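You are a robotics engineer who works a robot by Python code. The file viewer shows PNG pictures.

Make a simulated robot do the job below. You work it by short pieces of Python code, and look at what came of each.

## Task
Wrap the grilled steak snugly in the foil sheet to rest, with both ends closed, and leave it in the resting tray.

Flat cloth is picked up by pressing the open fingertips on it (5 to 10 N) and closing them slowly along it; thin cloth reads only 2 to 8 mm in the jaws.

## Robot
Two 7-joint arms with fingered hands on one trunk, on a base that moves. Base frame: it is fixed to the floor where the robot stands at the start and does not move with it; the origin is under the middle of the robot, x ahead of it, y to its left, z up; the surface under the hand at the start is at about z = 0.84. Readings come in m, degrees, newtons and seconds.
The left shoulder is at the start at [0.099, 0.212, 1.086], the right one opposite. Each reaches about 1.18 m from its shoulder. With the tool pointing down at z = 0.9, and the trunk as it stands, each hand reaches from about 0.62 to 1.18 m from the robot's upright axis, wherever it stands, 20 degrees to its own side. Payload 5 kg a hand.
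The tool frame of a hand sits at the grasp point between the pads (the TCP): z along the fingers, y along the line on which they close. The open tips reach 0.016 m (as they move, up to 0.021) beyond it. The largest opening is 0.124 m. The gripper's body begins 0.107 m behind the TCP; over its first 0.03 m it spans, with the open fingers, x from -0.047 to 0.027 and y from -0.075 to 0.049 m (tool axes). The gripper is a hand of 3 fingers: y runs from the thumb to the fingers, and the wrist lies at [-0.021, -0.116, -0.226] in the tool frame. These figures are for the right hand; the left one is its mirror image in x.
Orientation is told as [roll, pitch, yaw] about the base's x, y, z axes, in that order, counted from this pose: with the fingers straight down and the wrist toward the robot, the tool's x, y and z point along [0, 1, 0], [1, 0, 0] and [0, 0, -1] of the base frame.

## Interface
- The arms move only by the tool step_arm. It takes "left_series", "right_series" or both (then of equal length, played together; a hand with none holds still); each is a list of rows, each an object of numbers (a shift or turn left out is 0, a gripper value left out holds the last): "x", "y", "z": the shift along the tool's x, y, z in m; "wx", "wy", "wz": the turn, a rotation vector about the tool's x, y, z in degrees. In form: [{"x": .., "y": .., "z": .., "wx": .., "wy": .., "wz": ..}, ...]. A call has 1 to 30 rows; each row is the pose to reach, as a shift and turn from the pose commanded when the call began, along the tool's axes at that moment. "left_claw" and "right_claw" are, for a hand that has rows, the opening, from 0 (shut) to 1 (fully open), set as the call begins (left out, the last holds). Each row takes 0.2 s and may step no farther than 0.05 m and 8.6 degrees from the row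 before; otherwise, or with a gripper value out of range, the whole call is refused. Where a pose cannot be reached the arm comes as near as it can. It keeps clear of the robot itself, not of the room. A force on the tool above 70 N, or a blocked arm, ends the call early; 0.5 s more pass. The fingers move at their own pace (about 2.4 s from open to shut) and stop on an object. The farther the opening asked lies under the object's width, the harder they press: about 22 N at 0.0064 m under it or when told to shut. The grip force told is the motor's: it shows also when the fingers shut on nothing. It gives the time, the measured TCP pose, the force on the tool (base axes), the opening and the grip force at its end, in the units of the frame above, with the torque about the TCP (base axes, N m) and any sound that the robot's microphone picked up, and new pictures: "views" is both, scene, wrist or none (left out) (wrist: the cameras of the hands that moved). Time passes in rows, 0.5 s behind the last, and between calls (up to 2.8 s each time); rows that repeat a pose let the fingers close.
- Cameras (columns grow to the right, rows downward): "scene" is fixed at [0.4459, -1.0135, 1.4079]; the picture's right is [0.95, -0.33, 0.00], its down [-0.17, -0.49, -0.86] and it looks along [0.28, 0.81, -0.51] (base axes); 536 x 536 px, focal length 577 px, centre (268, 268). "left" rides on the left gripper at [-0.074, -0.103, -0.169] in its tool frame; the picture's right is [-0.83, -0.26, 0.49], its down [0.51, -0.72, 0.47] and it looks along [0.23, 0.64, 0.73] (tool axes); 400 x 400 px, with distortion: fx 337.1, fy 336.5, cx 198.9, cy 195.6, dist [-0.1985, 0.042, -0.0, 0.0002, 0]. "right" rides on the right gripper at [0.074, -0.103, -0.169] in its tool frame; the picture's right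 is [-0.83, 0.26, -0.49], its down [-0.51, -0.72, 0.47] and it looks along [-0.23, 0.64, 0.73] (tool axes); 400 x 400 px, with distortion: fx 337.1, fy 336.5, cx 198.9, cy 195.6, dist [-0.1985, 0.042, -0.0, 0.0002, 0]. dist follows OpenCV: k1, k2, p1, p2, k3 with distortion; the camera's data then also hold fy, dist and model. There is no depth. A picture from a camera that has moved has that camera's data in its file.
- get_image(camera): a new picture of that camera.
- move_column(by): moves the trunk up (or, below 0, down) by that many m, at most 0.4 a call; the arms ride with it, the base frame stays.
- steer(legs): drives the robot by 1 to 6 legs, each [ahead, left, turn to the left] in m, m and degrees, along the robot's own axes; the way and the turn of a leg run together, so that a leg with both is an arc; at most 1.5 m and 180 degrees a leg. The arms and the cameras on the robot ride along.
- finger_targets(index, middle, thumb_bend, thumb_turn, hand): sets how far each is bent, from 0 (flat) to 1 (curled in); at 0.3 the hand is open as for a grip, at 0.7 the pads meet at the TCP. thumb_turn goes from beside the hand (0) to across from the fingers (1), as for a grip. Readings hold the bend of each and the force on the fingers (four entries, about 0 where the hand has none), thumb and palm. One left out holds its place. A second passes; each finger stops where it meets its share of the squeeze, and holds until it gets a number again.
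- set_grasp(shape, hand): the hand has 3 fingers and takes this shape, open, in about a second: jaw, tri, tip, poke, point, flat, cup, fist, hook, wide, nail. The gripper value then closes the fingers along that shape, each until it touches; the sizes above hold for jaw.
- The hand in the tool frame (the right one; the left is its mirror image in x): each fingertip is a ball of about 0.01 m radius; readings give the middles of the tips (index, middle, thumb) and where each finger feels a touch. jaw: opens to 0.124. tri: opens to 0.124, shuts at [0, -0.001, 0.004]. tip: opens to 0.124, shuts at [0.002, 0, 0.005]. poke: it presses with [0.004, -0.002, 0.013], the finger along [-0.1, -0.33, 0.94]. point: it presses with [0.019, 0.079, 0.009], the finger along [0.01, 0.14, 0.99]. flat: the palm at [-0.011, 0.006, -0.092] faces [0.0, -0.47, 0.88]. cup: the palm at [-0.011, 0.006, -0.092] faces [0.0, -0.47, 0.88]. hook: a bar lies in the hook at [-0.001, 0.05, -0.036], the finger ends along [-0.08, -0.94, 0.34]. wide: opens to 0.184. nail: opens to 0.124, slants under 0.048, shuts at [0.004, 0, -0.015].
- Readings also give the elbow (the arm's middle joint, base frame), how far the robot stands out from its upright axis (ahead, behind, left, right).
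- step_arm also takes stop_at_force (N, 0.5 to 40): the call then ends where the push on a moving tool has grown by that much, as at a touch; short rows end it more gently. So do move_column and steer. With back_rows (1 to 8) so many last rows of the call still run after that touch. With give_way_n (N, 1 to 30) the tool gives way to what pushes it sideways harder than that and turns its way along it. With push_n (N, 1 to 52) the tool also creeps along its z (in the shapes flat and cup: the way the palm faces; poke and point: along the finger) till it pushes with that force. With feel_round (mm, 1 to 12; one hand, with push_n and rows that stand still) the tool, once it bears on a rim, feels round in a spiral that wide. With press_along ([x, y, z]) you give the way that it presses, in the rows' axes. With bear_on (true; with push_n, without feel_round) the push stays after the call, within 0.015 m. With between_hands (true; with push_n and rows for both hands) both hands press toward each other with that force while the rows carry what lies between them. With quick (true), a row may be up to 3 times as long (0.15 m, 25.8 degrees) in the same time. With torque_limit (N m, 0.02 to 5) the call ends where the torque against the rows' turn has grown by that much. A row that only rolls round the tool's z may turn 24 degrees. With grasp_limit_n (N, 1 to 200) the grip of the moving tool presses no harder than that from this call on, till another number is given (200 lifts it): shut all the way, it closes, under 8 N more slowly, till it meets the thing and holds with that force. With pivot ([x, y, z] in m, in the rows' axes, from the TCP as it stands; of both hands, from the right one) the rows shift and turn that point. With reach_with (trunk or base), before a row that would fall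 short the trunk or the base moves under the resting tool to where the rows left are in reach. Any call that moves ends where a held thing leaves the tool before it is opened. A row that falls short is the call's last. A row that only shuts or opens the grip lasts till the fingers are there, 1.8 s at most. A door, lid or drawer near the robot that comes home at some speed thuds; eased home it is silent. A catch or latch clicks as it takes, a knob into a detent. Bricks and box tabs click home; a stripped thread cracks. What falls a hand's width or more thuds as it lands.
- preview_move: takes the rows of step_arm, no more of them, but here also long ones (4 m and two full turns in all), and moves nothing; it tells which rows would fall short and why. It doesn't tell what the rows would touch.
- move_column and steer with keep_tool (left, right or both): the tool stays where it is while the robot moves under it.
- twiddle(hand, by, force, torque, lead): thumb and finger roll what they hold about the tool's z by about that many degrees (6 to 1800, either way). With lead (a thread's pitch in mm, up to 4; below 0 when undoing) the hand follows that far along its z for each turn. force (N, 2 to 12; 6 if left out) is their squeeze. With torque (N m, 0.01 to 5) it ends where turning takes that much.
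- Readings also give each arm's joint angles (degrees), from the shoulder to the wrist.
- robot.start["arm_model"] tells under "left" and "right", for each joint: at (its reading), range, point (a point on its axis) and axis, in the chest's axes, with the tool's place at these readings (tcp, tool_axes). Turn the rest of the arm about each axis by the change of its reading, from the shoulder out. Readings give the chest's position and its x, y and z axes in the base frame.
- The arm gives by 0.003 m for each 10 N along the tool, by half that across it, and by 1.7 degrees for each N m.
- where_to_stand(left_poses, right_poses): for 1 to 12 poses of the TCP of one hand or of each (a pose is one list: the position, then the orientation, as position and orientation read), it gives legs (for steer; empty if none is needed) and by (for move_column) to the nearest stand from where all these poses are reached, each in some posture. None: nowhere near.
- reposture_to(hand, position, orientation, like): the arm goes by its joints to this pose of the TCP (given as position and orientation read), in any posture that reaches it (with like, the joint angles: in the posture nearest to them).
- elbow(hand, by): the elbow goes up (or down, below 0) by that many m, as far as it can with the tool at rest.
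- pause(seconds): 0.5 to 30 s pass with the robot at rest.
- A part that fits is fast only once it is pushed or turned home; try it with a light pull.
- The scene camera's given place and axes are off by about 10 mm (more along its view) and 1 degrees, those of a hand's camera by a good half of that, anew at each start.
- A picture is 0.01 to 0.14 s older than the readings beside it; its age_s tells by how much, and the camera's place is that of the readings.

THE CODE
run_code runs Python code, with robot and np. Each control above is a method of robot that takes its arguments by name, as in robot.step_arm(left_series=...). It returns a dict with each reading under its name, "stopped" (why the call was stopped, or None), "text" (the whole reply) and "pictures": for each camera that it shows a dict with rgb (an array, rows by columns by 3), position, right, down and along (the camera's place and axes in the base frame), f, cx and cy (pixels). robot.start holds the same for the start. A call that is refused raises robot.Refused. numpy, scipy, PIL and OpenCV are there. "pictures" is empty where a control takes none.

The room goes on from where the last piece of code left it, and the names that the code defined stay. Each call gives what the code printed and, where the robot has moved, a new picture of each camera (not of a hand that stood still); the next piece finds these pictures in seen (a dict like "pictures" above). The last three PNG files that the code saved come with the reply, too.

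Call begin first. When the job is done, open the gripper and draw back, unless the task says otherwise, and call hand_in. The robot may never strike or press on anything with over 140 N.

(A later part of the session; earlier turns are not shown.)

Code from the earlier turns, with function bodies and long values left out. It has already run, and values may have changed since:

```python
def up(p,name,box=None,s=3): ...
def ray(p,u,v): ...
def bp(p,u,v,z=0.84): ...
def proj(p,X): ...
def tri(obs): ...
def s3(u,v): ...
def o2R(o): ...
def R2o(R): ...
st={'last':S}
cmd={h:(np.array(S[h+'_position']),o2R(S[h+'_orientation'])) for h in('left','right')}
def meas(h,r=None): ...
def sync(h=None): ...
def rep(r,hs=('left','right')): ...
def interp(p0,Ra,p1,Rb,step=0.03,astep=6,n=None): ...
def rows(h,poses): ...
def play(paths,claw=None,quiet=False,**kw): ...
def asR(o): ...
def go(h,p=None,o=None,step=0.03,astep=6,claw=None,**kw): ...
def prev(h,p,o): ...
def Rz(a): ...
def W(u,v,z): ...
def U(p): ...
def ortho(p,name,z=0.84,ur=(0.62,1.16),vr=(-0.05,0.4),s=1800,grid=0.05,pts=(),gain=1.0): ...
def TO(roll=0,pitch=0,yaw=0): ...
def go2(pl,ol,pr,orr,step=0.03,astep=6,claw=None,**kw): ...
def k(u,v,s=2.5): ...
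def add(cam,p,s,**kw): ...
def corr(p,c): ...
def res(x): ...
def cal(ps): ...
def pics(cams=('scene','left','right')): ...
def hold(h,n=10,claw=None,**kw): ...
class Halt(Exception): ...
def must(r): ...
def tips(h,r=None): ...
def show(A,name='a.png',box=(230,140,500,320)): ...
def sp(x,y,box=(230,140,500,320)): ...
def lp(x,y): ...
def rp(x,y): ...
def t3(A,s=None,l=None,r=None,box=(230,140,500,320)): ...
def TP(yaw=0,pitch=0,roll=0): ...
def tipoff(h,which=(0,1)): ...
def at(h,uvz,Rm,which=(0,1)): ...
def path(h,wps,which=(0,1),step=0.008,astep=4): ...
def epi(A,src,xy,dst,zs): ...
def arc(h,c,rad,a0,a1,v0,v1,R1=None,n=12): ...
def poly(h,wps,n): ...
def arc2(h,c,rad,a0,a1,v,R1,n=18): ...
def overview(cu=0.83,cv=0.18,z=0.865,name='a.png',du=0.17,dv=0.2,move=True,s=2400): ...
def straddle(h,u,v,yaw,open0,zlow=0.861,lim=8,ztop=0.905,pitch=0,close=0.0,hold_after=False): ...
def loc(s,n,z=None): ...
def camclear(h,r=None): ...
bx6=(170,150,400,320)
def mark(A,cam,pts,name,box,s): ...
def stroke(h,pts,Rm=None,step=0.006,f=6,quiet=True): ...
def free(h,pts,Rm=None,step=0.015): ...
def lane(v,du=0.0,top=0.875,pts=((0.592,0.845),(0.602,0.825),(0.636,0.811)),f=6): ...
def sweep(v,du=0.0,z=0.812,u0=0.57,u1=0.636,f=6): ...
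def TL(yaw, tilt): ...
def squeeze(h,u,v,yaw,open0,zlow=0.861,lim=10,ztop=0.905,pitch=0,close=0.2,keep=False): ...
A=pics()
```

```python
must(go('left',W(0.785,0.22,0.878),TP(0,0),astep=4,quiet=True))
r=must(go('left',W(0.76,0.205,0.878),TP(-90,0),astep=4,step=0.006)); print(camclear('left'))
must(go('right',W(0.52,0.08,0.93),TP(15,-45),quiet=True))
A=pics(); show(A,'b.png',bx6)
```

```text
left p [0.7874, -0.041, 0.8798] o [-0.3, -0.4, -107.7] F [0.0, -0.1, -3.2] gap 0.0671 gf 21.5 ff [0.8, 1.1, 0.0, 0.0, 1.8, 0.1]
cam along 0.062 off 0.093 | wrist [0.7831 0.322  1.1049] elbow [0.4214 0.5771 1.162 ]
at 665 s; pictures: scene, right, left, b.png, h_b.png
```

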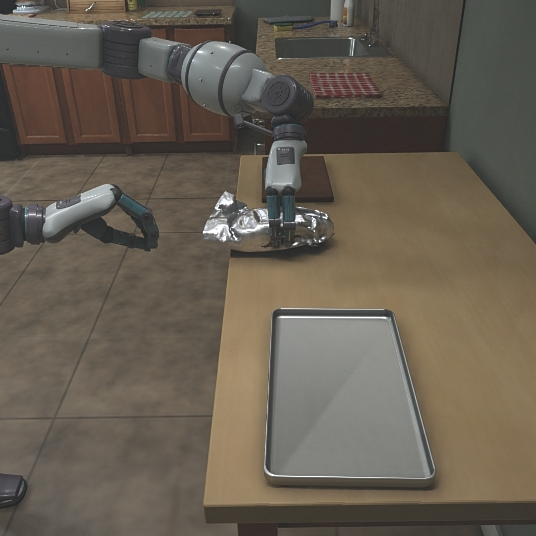

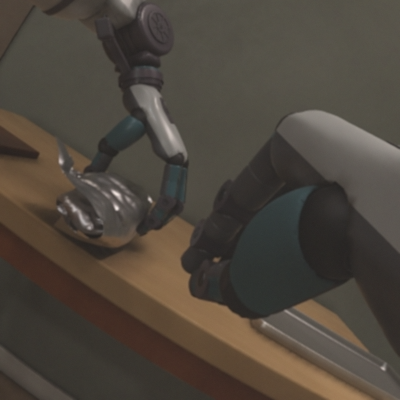

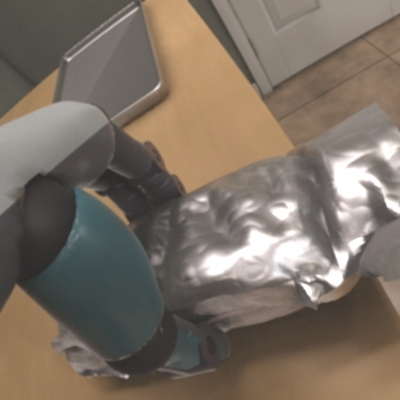

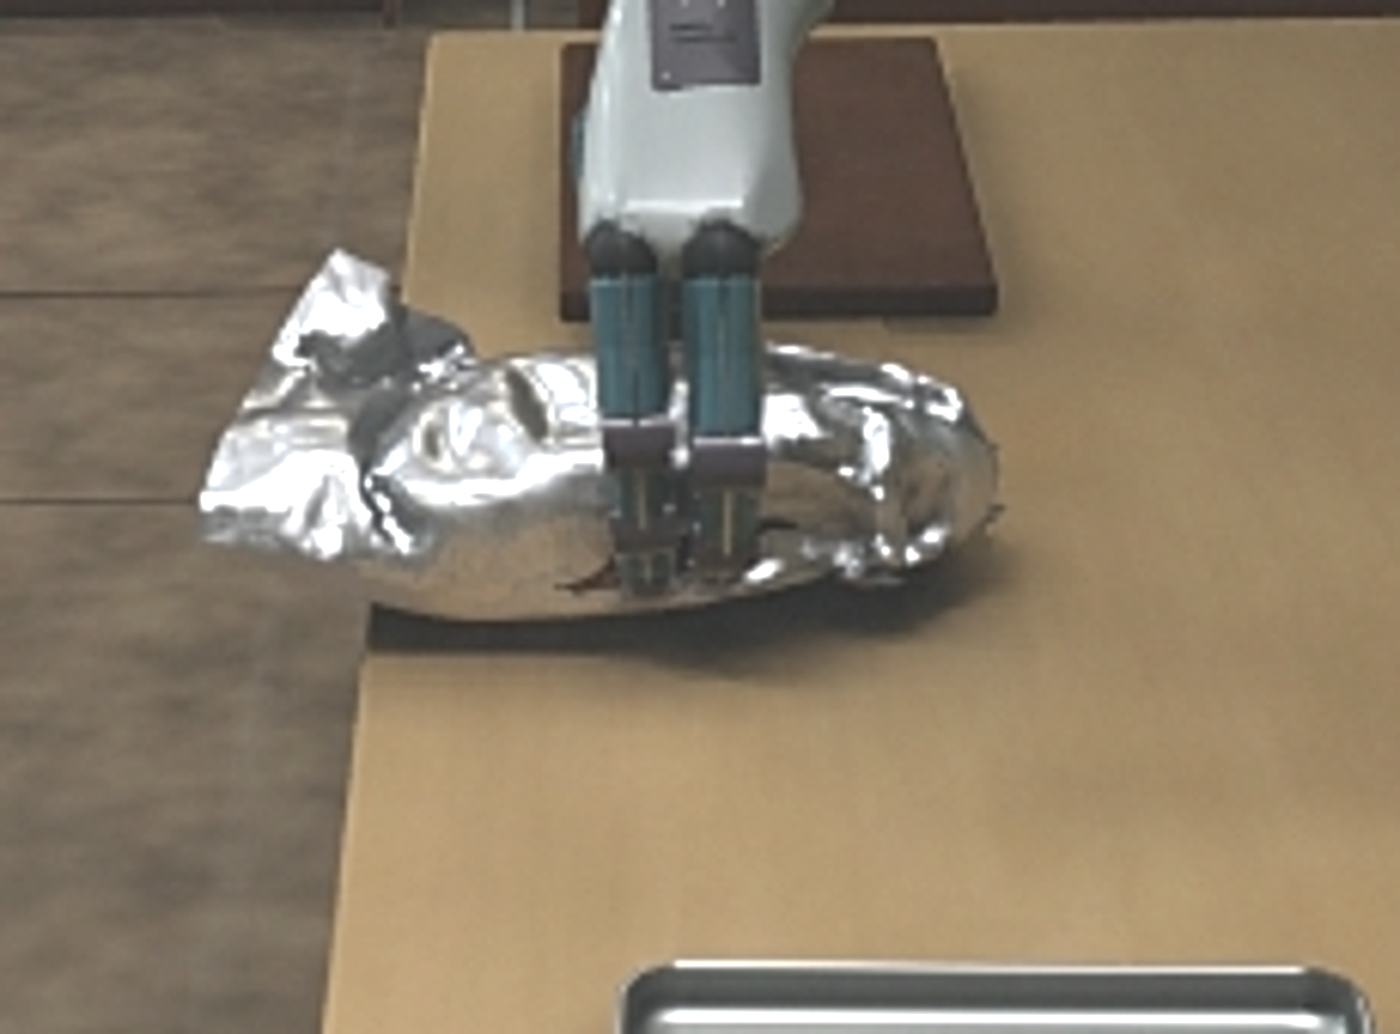

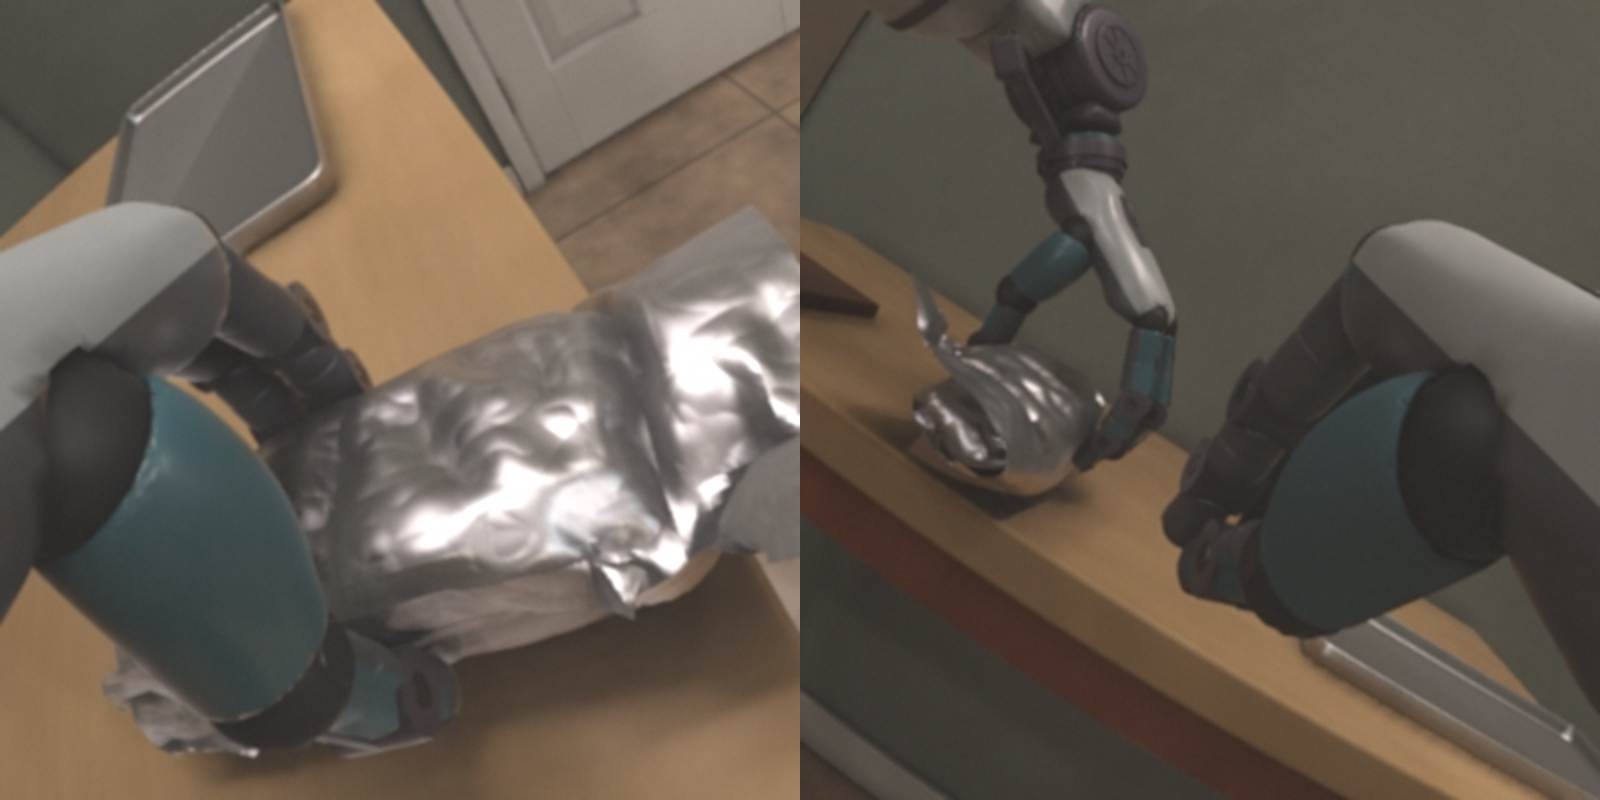

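```python
must(go('left',W(0.720,0.203,0.876),step=0.005,quiet=True))
r=go('left',W(0.725,0.203,0.859),step=0.002,stop_at_force=5); print(U(cmd['left'][0]))
must(go('right',W(0.52,0.13,0.90),TP(0,-60),quiet=True))
A=pics(); show(A,'b.png',(160,170,340,300)); b8=(160,170,340,300)
```

```text
left p [0.7514, -0.032, 0.8652] o [-0.5, 0.0, -107.6] F [0.7, 0.2, -2.3] gap 0.0663 gf 22.5 ff [0.8, 1.0, 0.0, 0.0, 2.0, 0.0]
STOPPED stopped in row 9 (left hand): the force on the tool changed by as much as was asked; the commanded pose now lies on the row's line, as far along as the tool got
[0.7245 0.2018 0.8652]
at 674 s; pictures: scene, right, left, b.png, h_b.png
```

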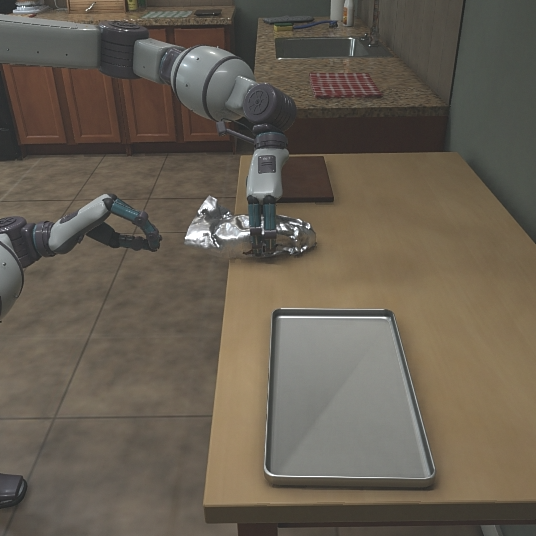

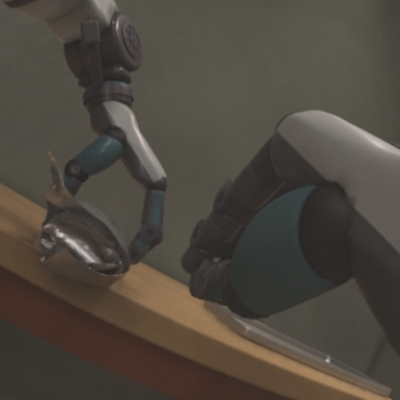

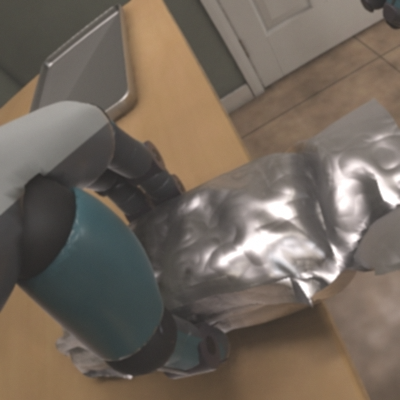

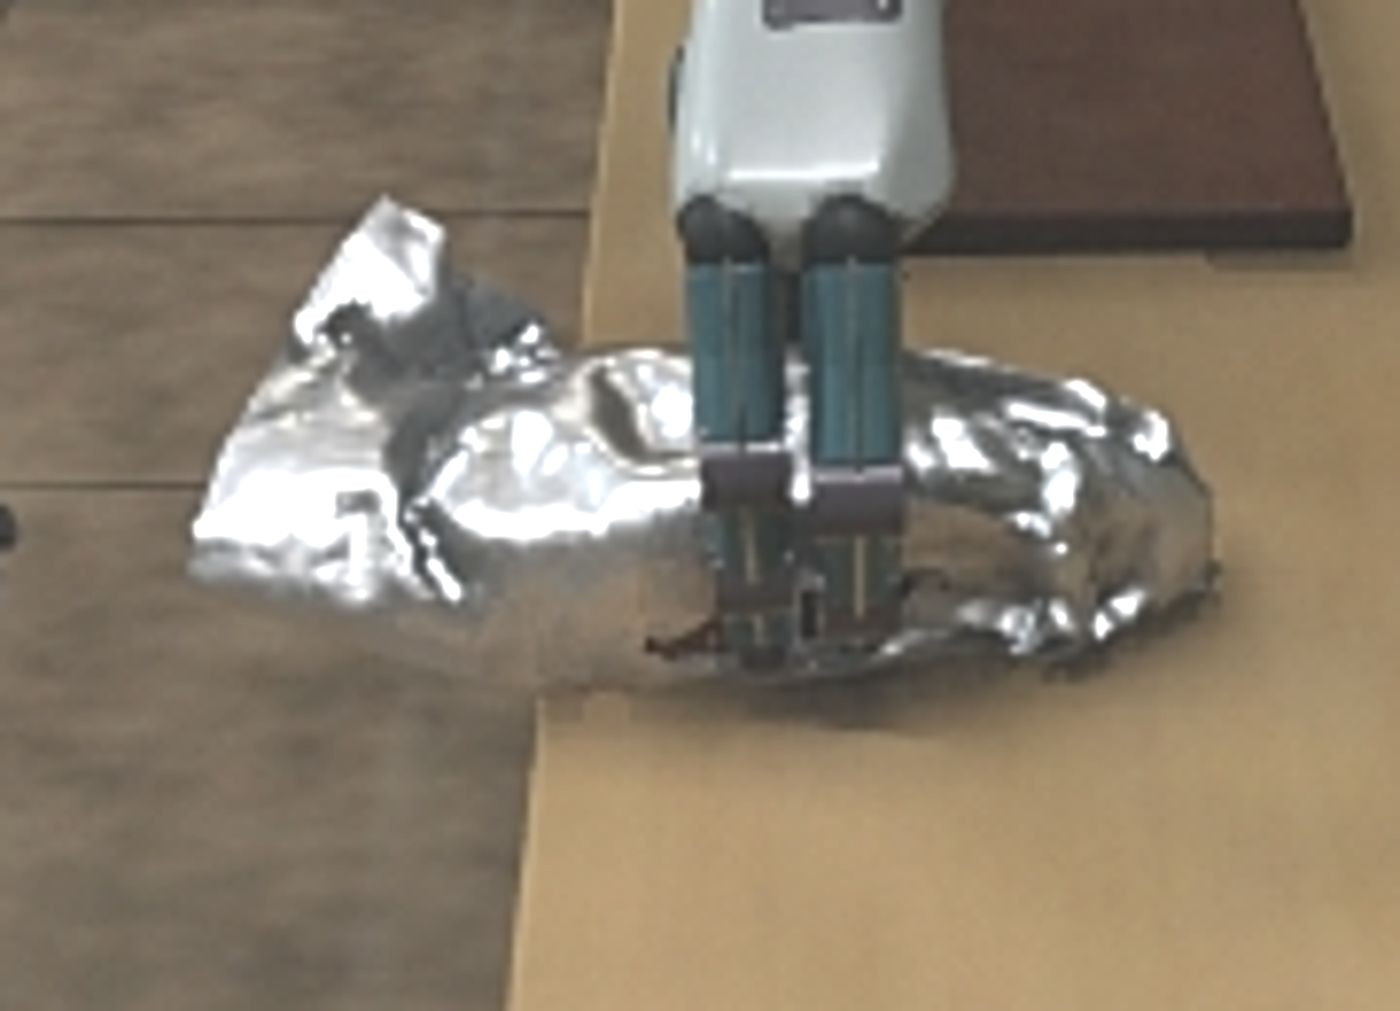

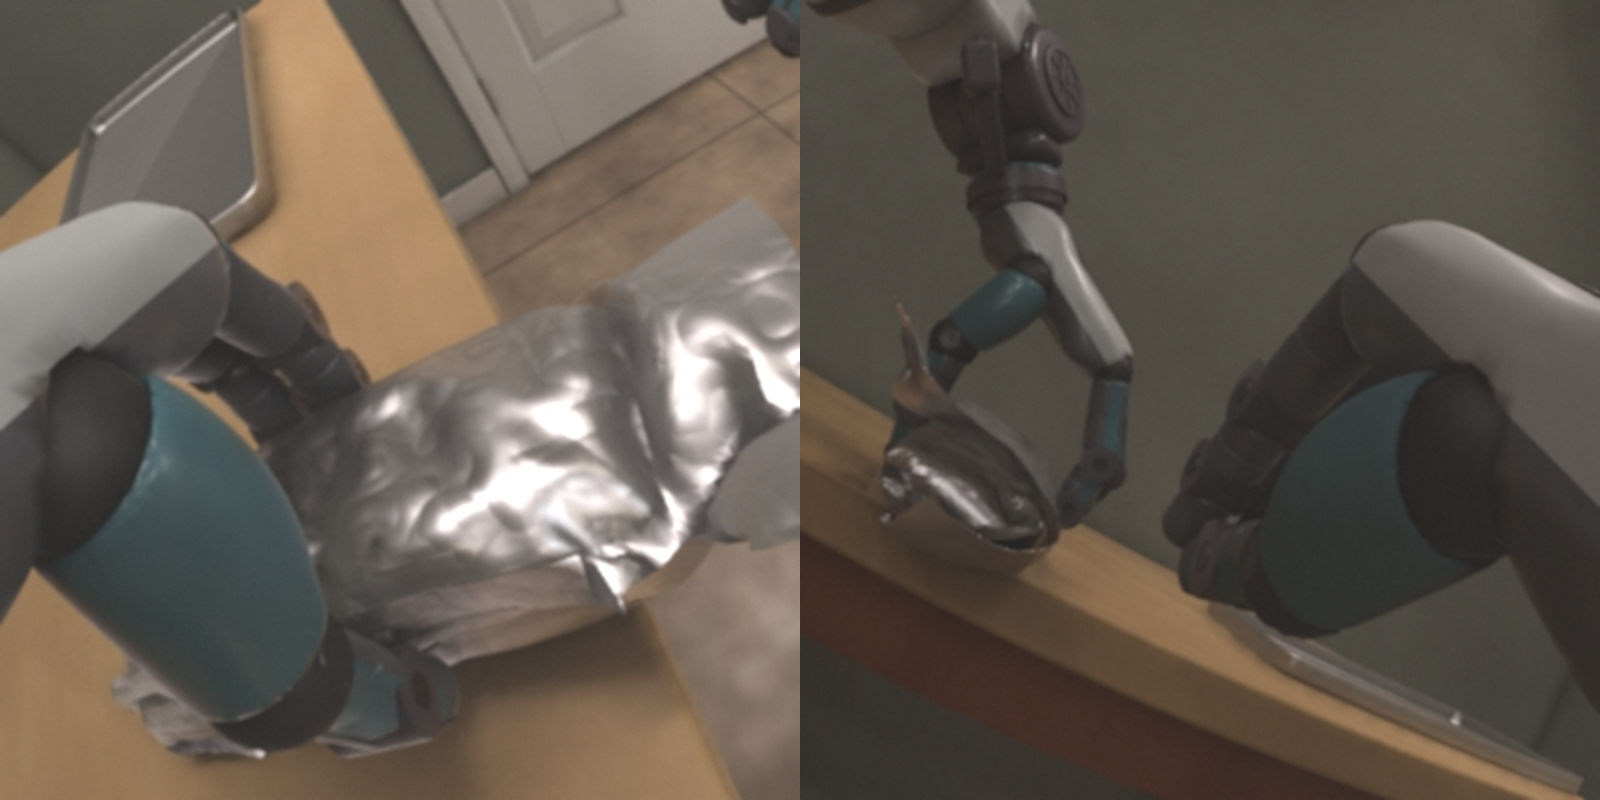

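```python
r=go('left',W(0.7245,0.202,0.8625),step=0.001)
t3(A,s=(388,198),r=(900,305),box=b8)
t3(A,s=(192,570),r=(1057,535),l=(748,198),box=b8)
t3(A,s=(297,322),r=(893,395),box=b8)
t3(A,s=(540,325),l=(622,608),box=b8)
t3(A,s=(410,510),l=(610,300),box=b8)
A1=A
must(go('right',W(0.52,0.25,0.92),TP(-10,-45),quiet=True))
A=pics(); show(A,'b.png',b8)
```

```text
left p [0.751, -0.0319, 0.8651] o [-0.4, -0.1, -107.5] F [0.0, -1.3, 4.0] gap 0.0663 gf 21.8 ff [0.9, 1.2, 0.0, 0.0, 1.9, 0.0]
[0.6194 0.2735 0.9272] [array([0.2, 0.8]), array([ 0.2, -2. ])]
[0.5734 0.1681 0.8756] [array([-0.4,  0.1]), array([-0.7,  1.4]), array([ 0.4, -0.7])]
[0.5949 0.2537 0.8963] [array([0.2, 3. ]), array([ 0.7, -7.6])]
[0.6593 0.2612 0.8973] [array([ 0.6, -0.1]), array([ 2.7, -1.6])]
[0.6271 0.1811 0.8847] [array([-0.5, -0.1]), array([-1.5,  1.1])]
at 678 s; pictures: scene, right, b.png, h_b.png
```

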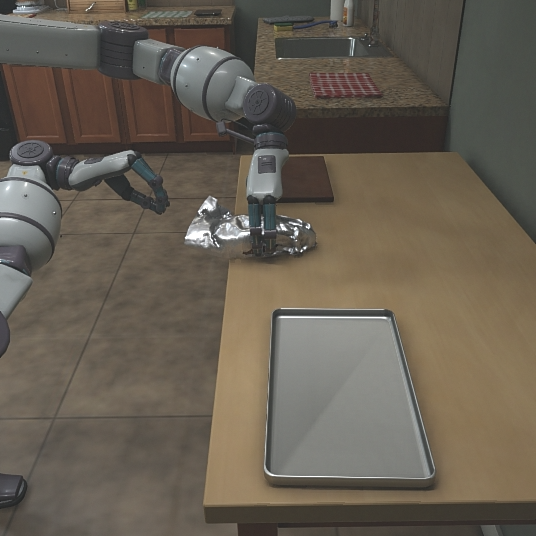

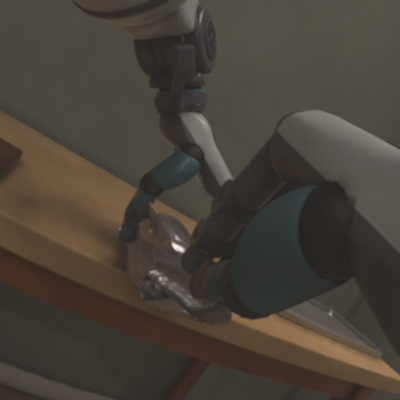

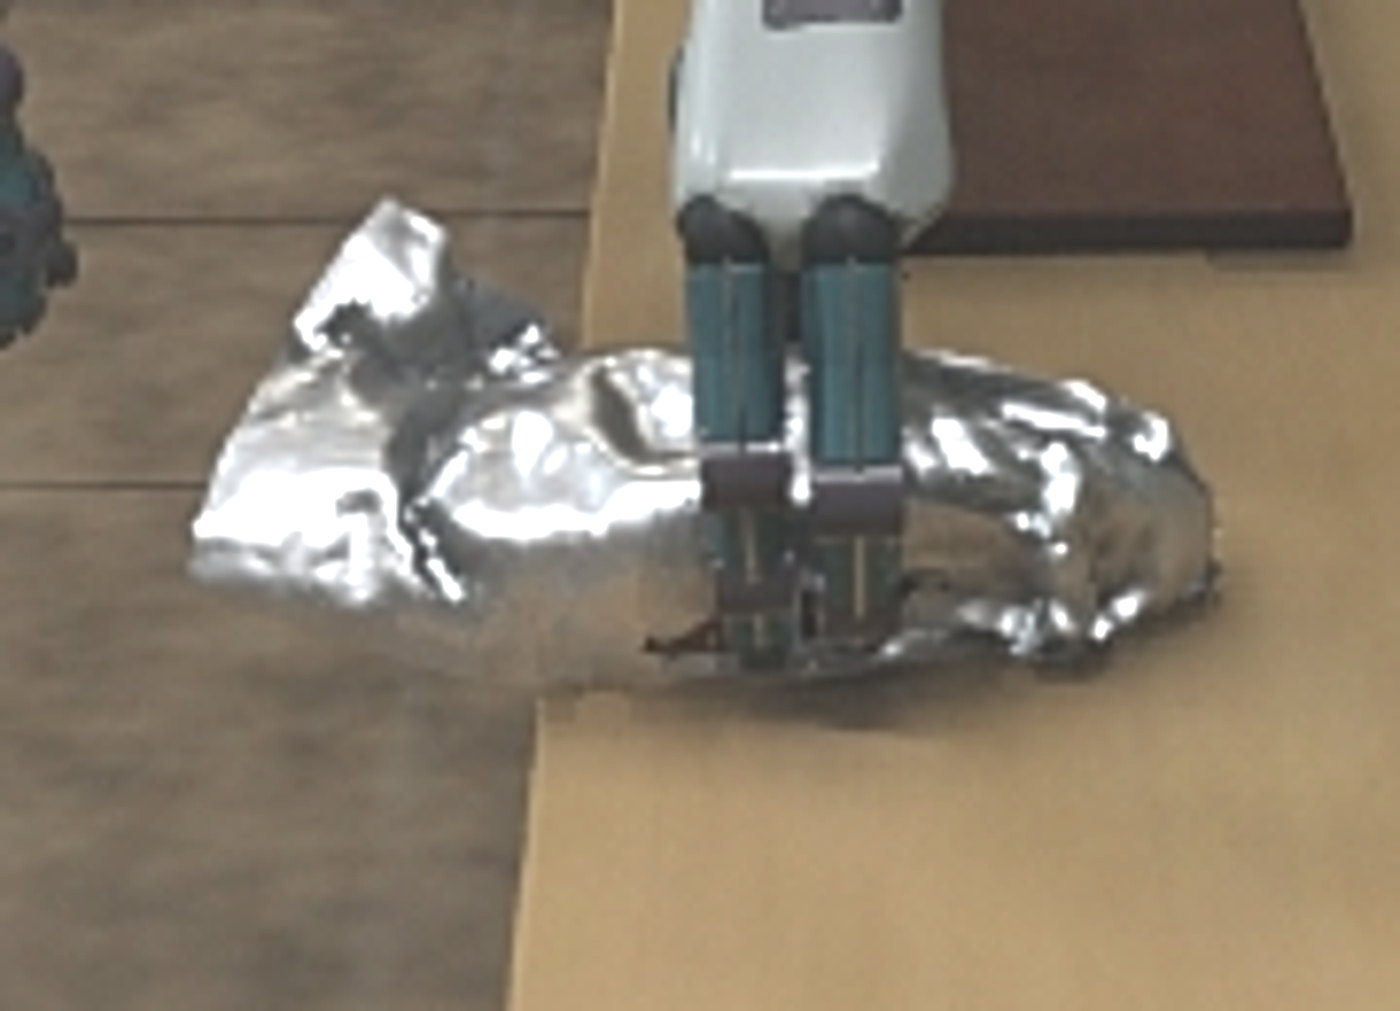

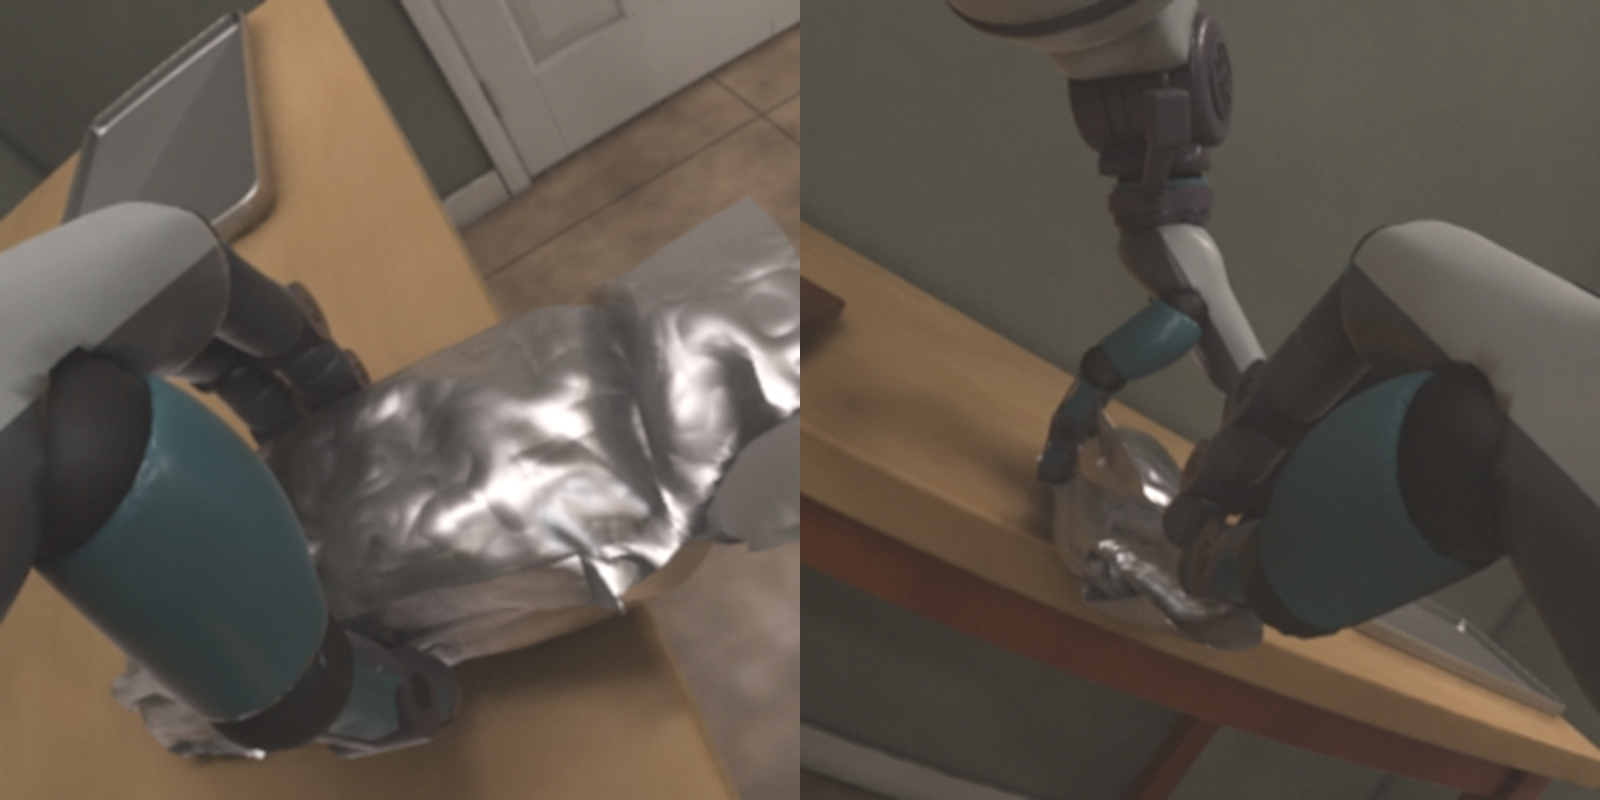

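```python
Rr=TP(65,-20)
free('right',[(0.53,0.17,0.95)],TP(30,-30),step=0.02)
free('right',[(0.615,0.19,0.94)],Rr,step=0.02); print(camclear('right'))
r=stroke('right',[(0.615,0.205,0.902),(0.618,0.25,0.894),(0.62,0.272,0.882),(0.62,0.275,0.858),(0.618,0.266,0.838)],Rr,step=0.005,f=6,quiet=False); print(tips('right'))
A=pics(); show(A,'b.png',b8)
```

```text
cam along -0.025 off 0.109 | wrist [0.5573 0.0123 1.1102] elbow [ 0.3201 -0.3557  1.1798]
right p [0.6683, 0.0636, 0.8383] o [0.5, -20.0, 47.0] F [0.8, 1.0, -0.4] gap 0.0002 gf 4.5 ff [0.0, 0.0, 0.1, 0.0, 0.1, 0.0]
[[0.6107 0.2739 0.8352]
 [0.6331 0.2671 0.836 ]
 [0.617  0.2615 0.8319]]
at 692 s; pictures: scene, right, b.png, h_b.png
```

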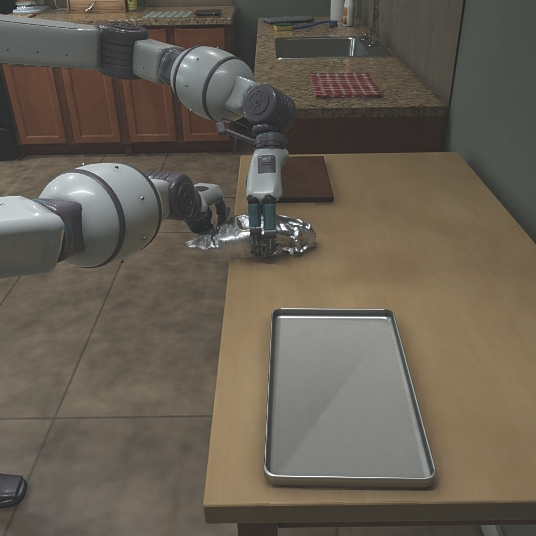

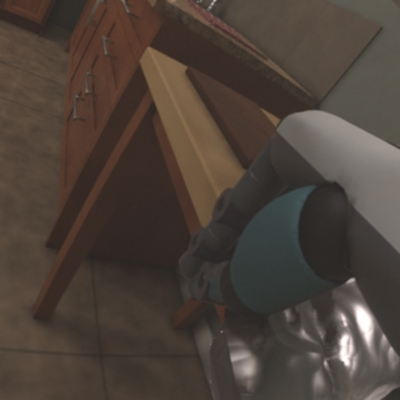

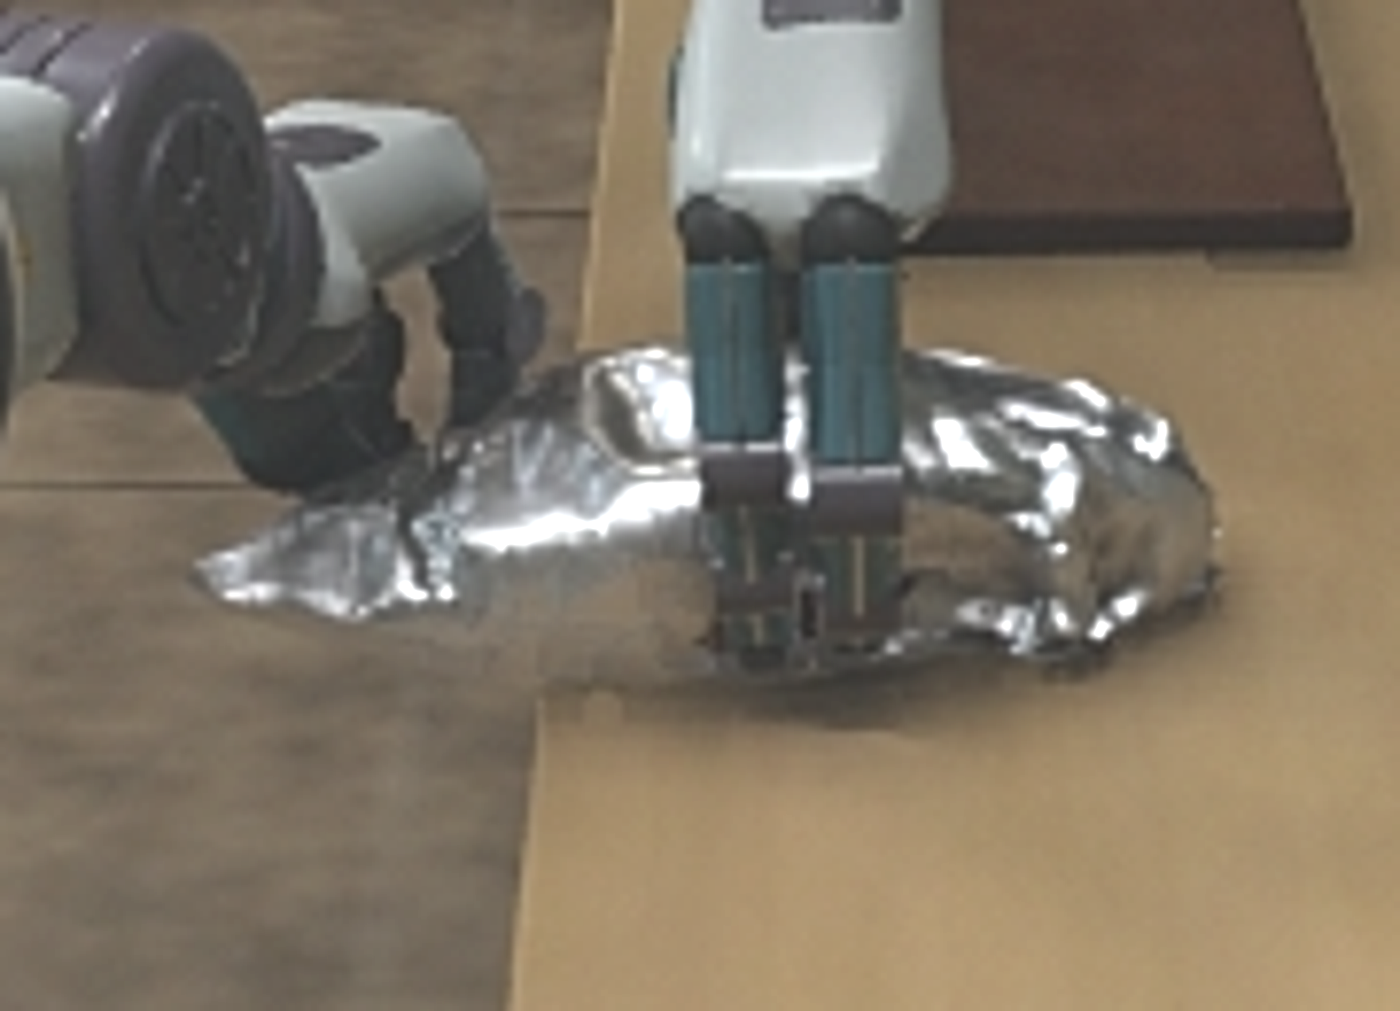

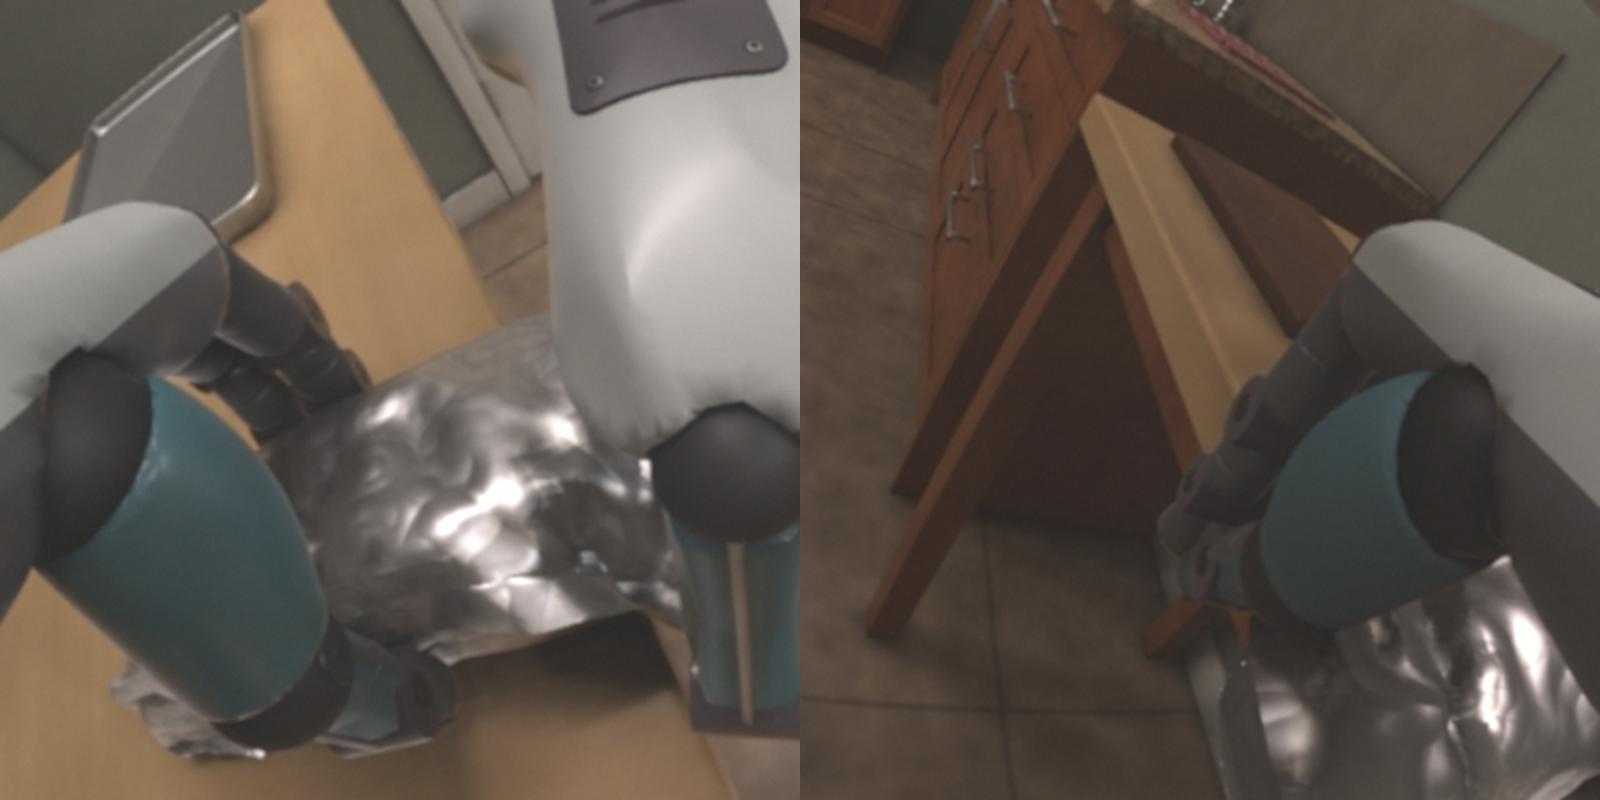

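```python
free('right',[(0.618,0.285,0.85),(0.612,0.285,0.93)],Rr,step=0.01)
must(go('right',W(0.53,0.19,0.94),TP(20,-45),quiet=True))
must(go('right',W(0.52,0.14,0.89),TP(0,-60),quiet=True))
A=pics(); show(A,'b.png',b8)
```

```text
at 699 s; pictures: scene, right, b.png, h_b.png
```

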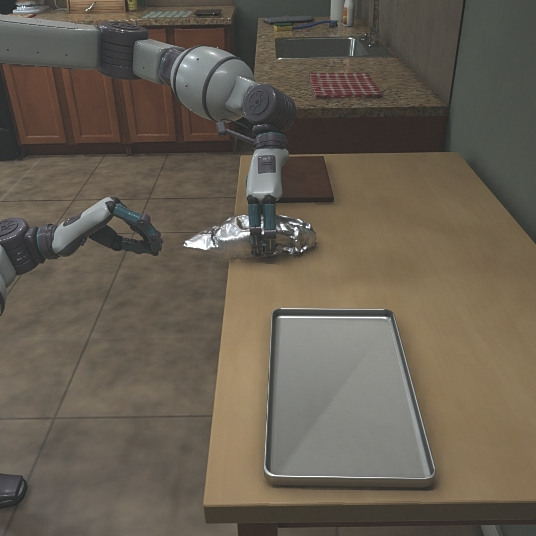

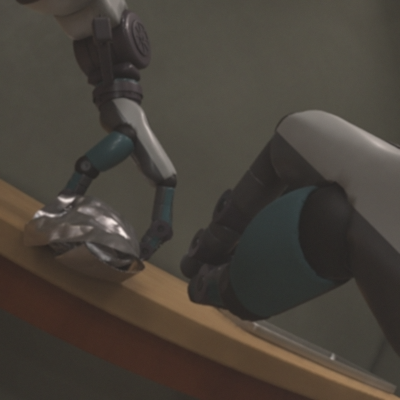

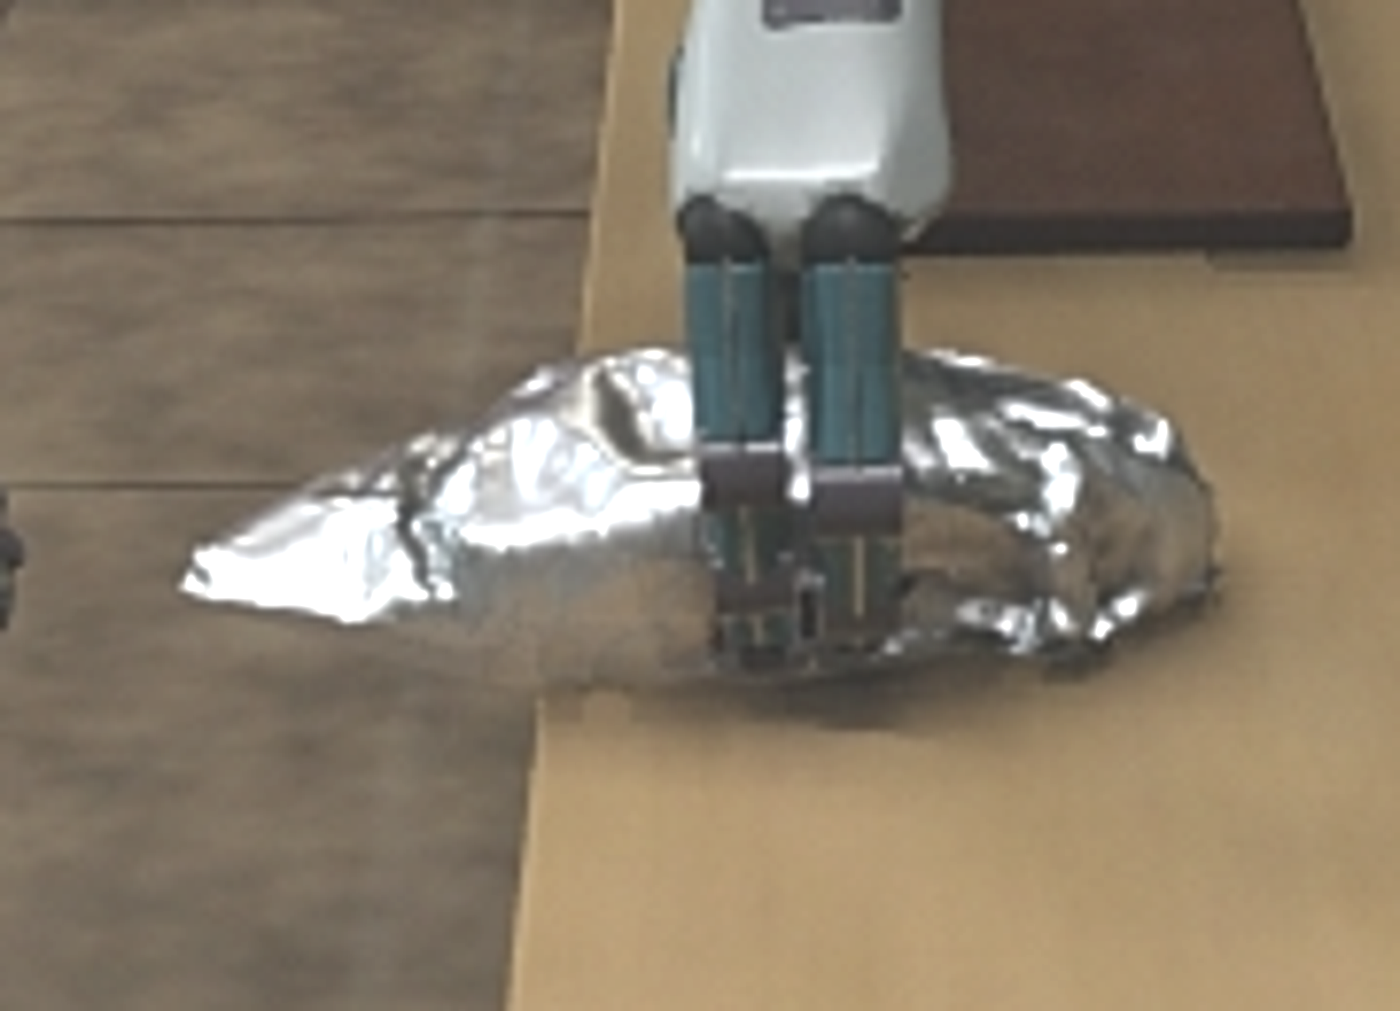

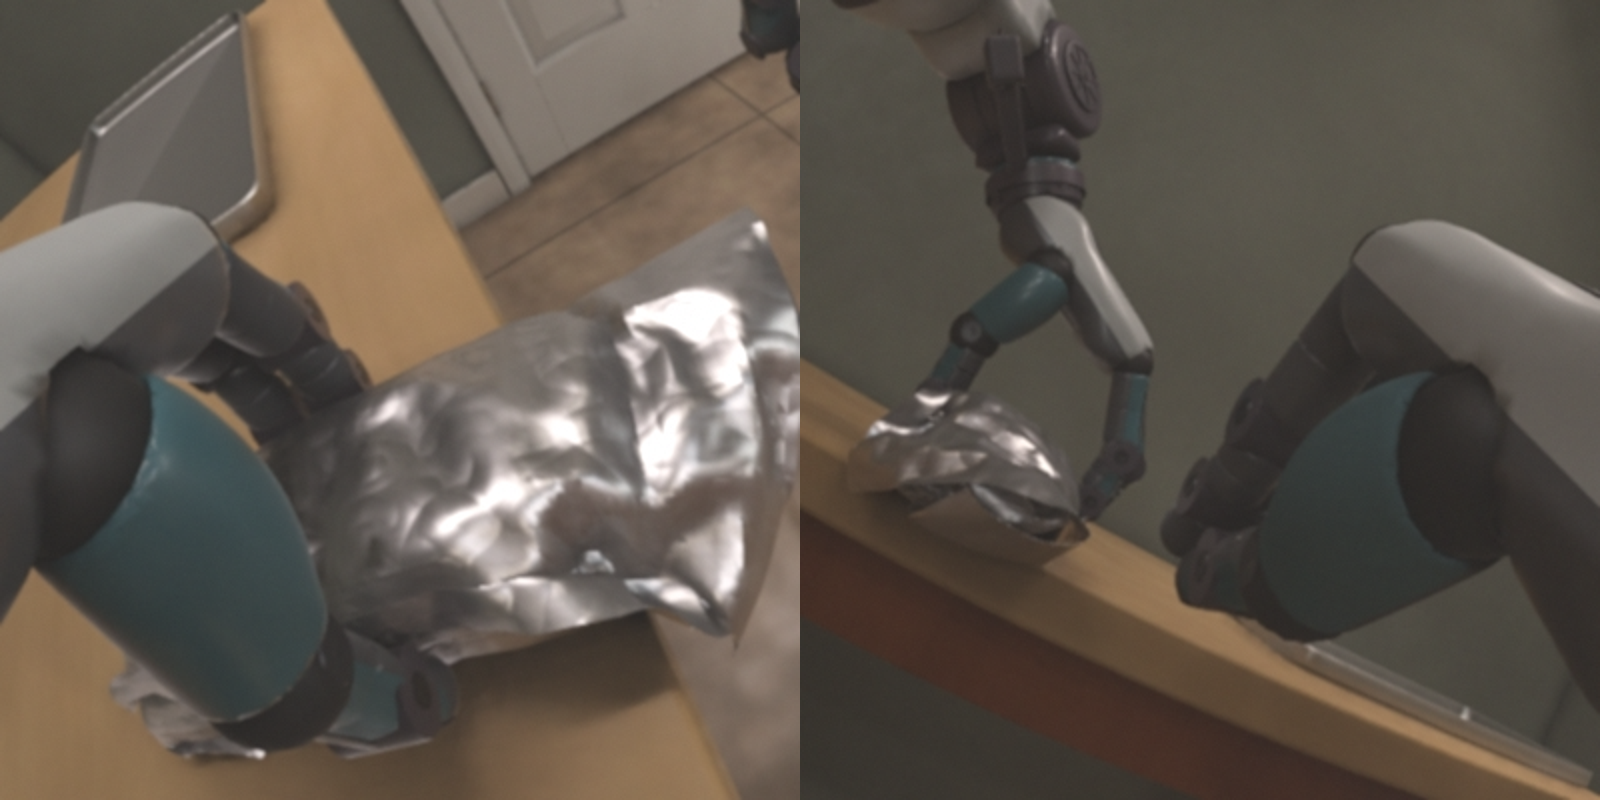

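```python
Rr=TP(0,-65)
def lane(v,top=0.897,pts=((0.596,0.848),(0.605,0.826),(0.634,0.811)),f=7):
    free('right',[(0.545,v,top),(pts[0][0]-0.002,v,top)],Rr)
    r=stroke('right',[(a,v,b) for a,b in pts],Rr,step=0.005,f=f,quiet=False); print(tips('right')[0])
    p=U(cmd['right'][0])
    free('right',[(p[0]-0.006,v,0.78),(0.55,v,0.78),(0.535,v,0.85)],Rr)
lane(0.187)
A=pics(); show(A,'c.png',b8)
lane(0.235)
free('right',[(0.53,0.15,0.86)],Rr)
A=pics(); show(A,'b.png',b8)
```

```text
right p [0.6405, -0.0123, 0.8213] o [0.1, -64.8, -18.1] F [-1.0, -1.3, 1.6] gap 0.0002 gf 9.8 ff [0.0, 0.0, 0.0, 0.1, 0.1, 0.0]
STOPPED stopped in row 19 (right hand): the force on the tool changed by as much as was asked; the commanded pose now lies on the row's line, as far along as the tool got
[0.6186 0.1954 0.8218]
right p [0.6569, 0.0355, 0.8206] o [-0.1, -65.3, -17.9] F [-1.1, 1.1, -0.6] gap 0.0002 gf 9.7 ff [0.0, 0.0, 0.0, 0.0, 0.0, 0.0]
STOPPED stopped in row 20 (right hand): the force on the tool changed by as much as was asked; the commanded pose now lies on the row's line, as far along as the tool got
[0.6199 0.2446 0.8214]
at 723 s; pictures: scene, right, h_c.png, b.png, h_b.png
```

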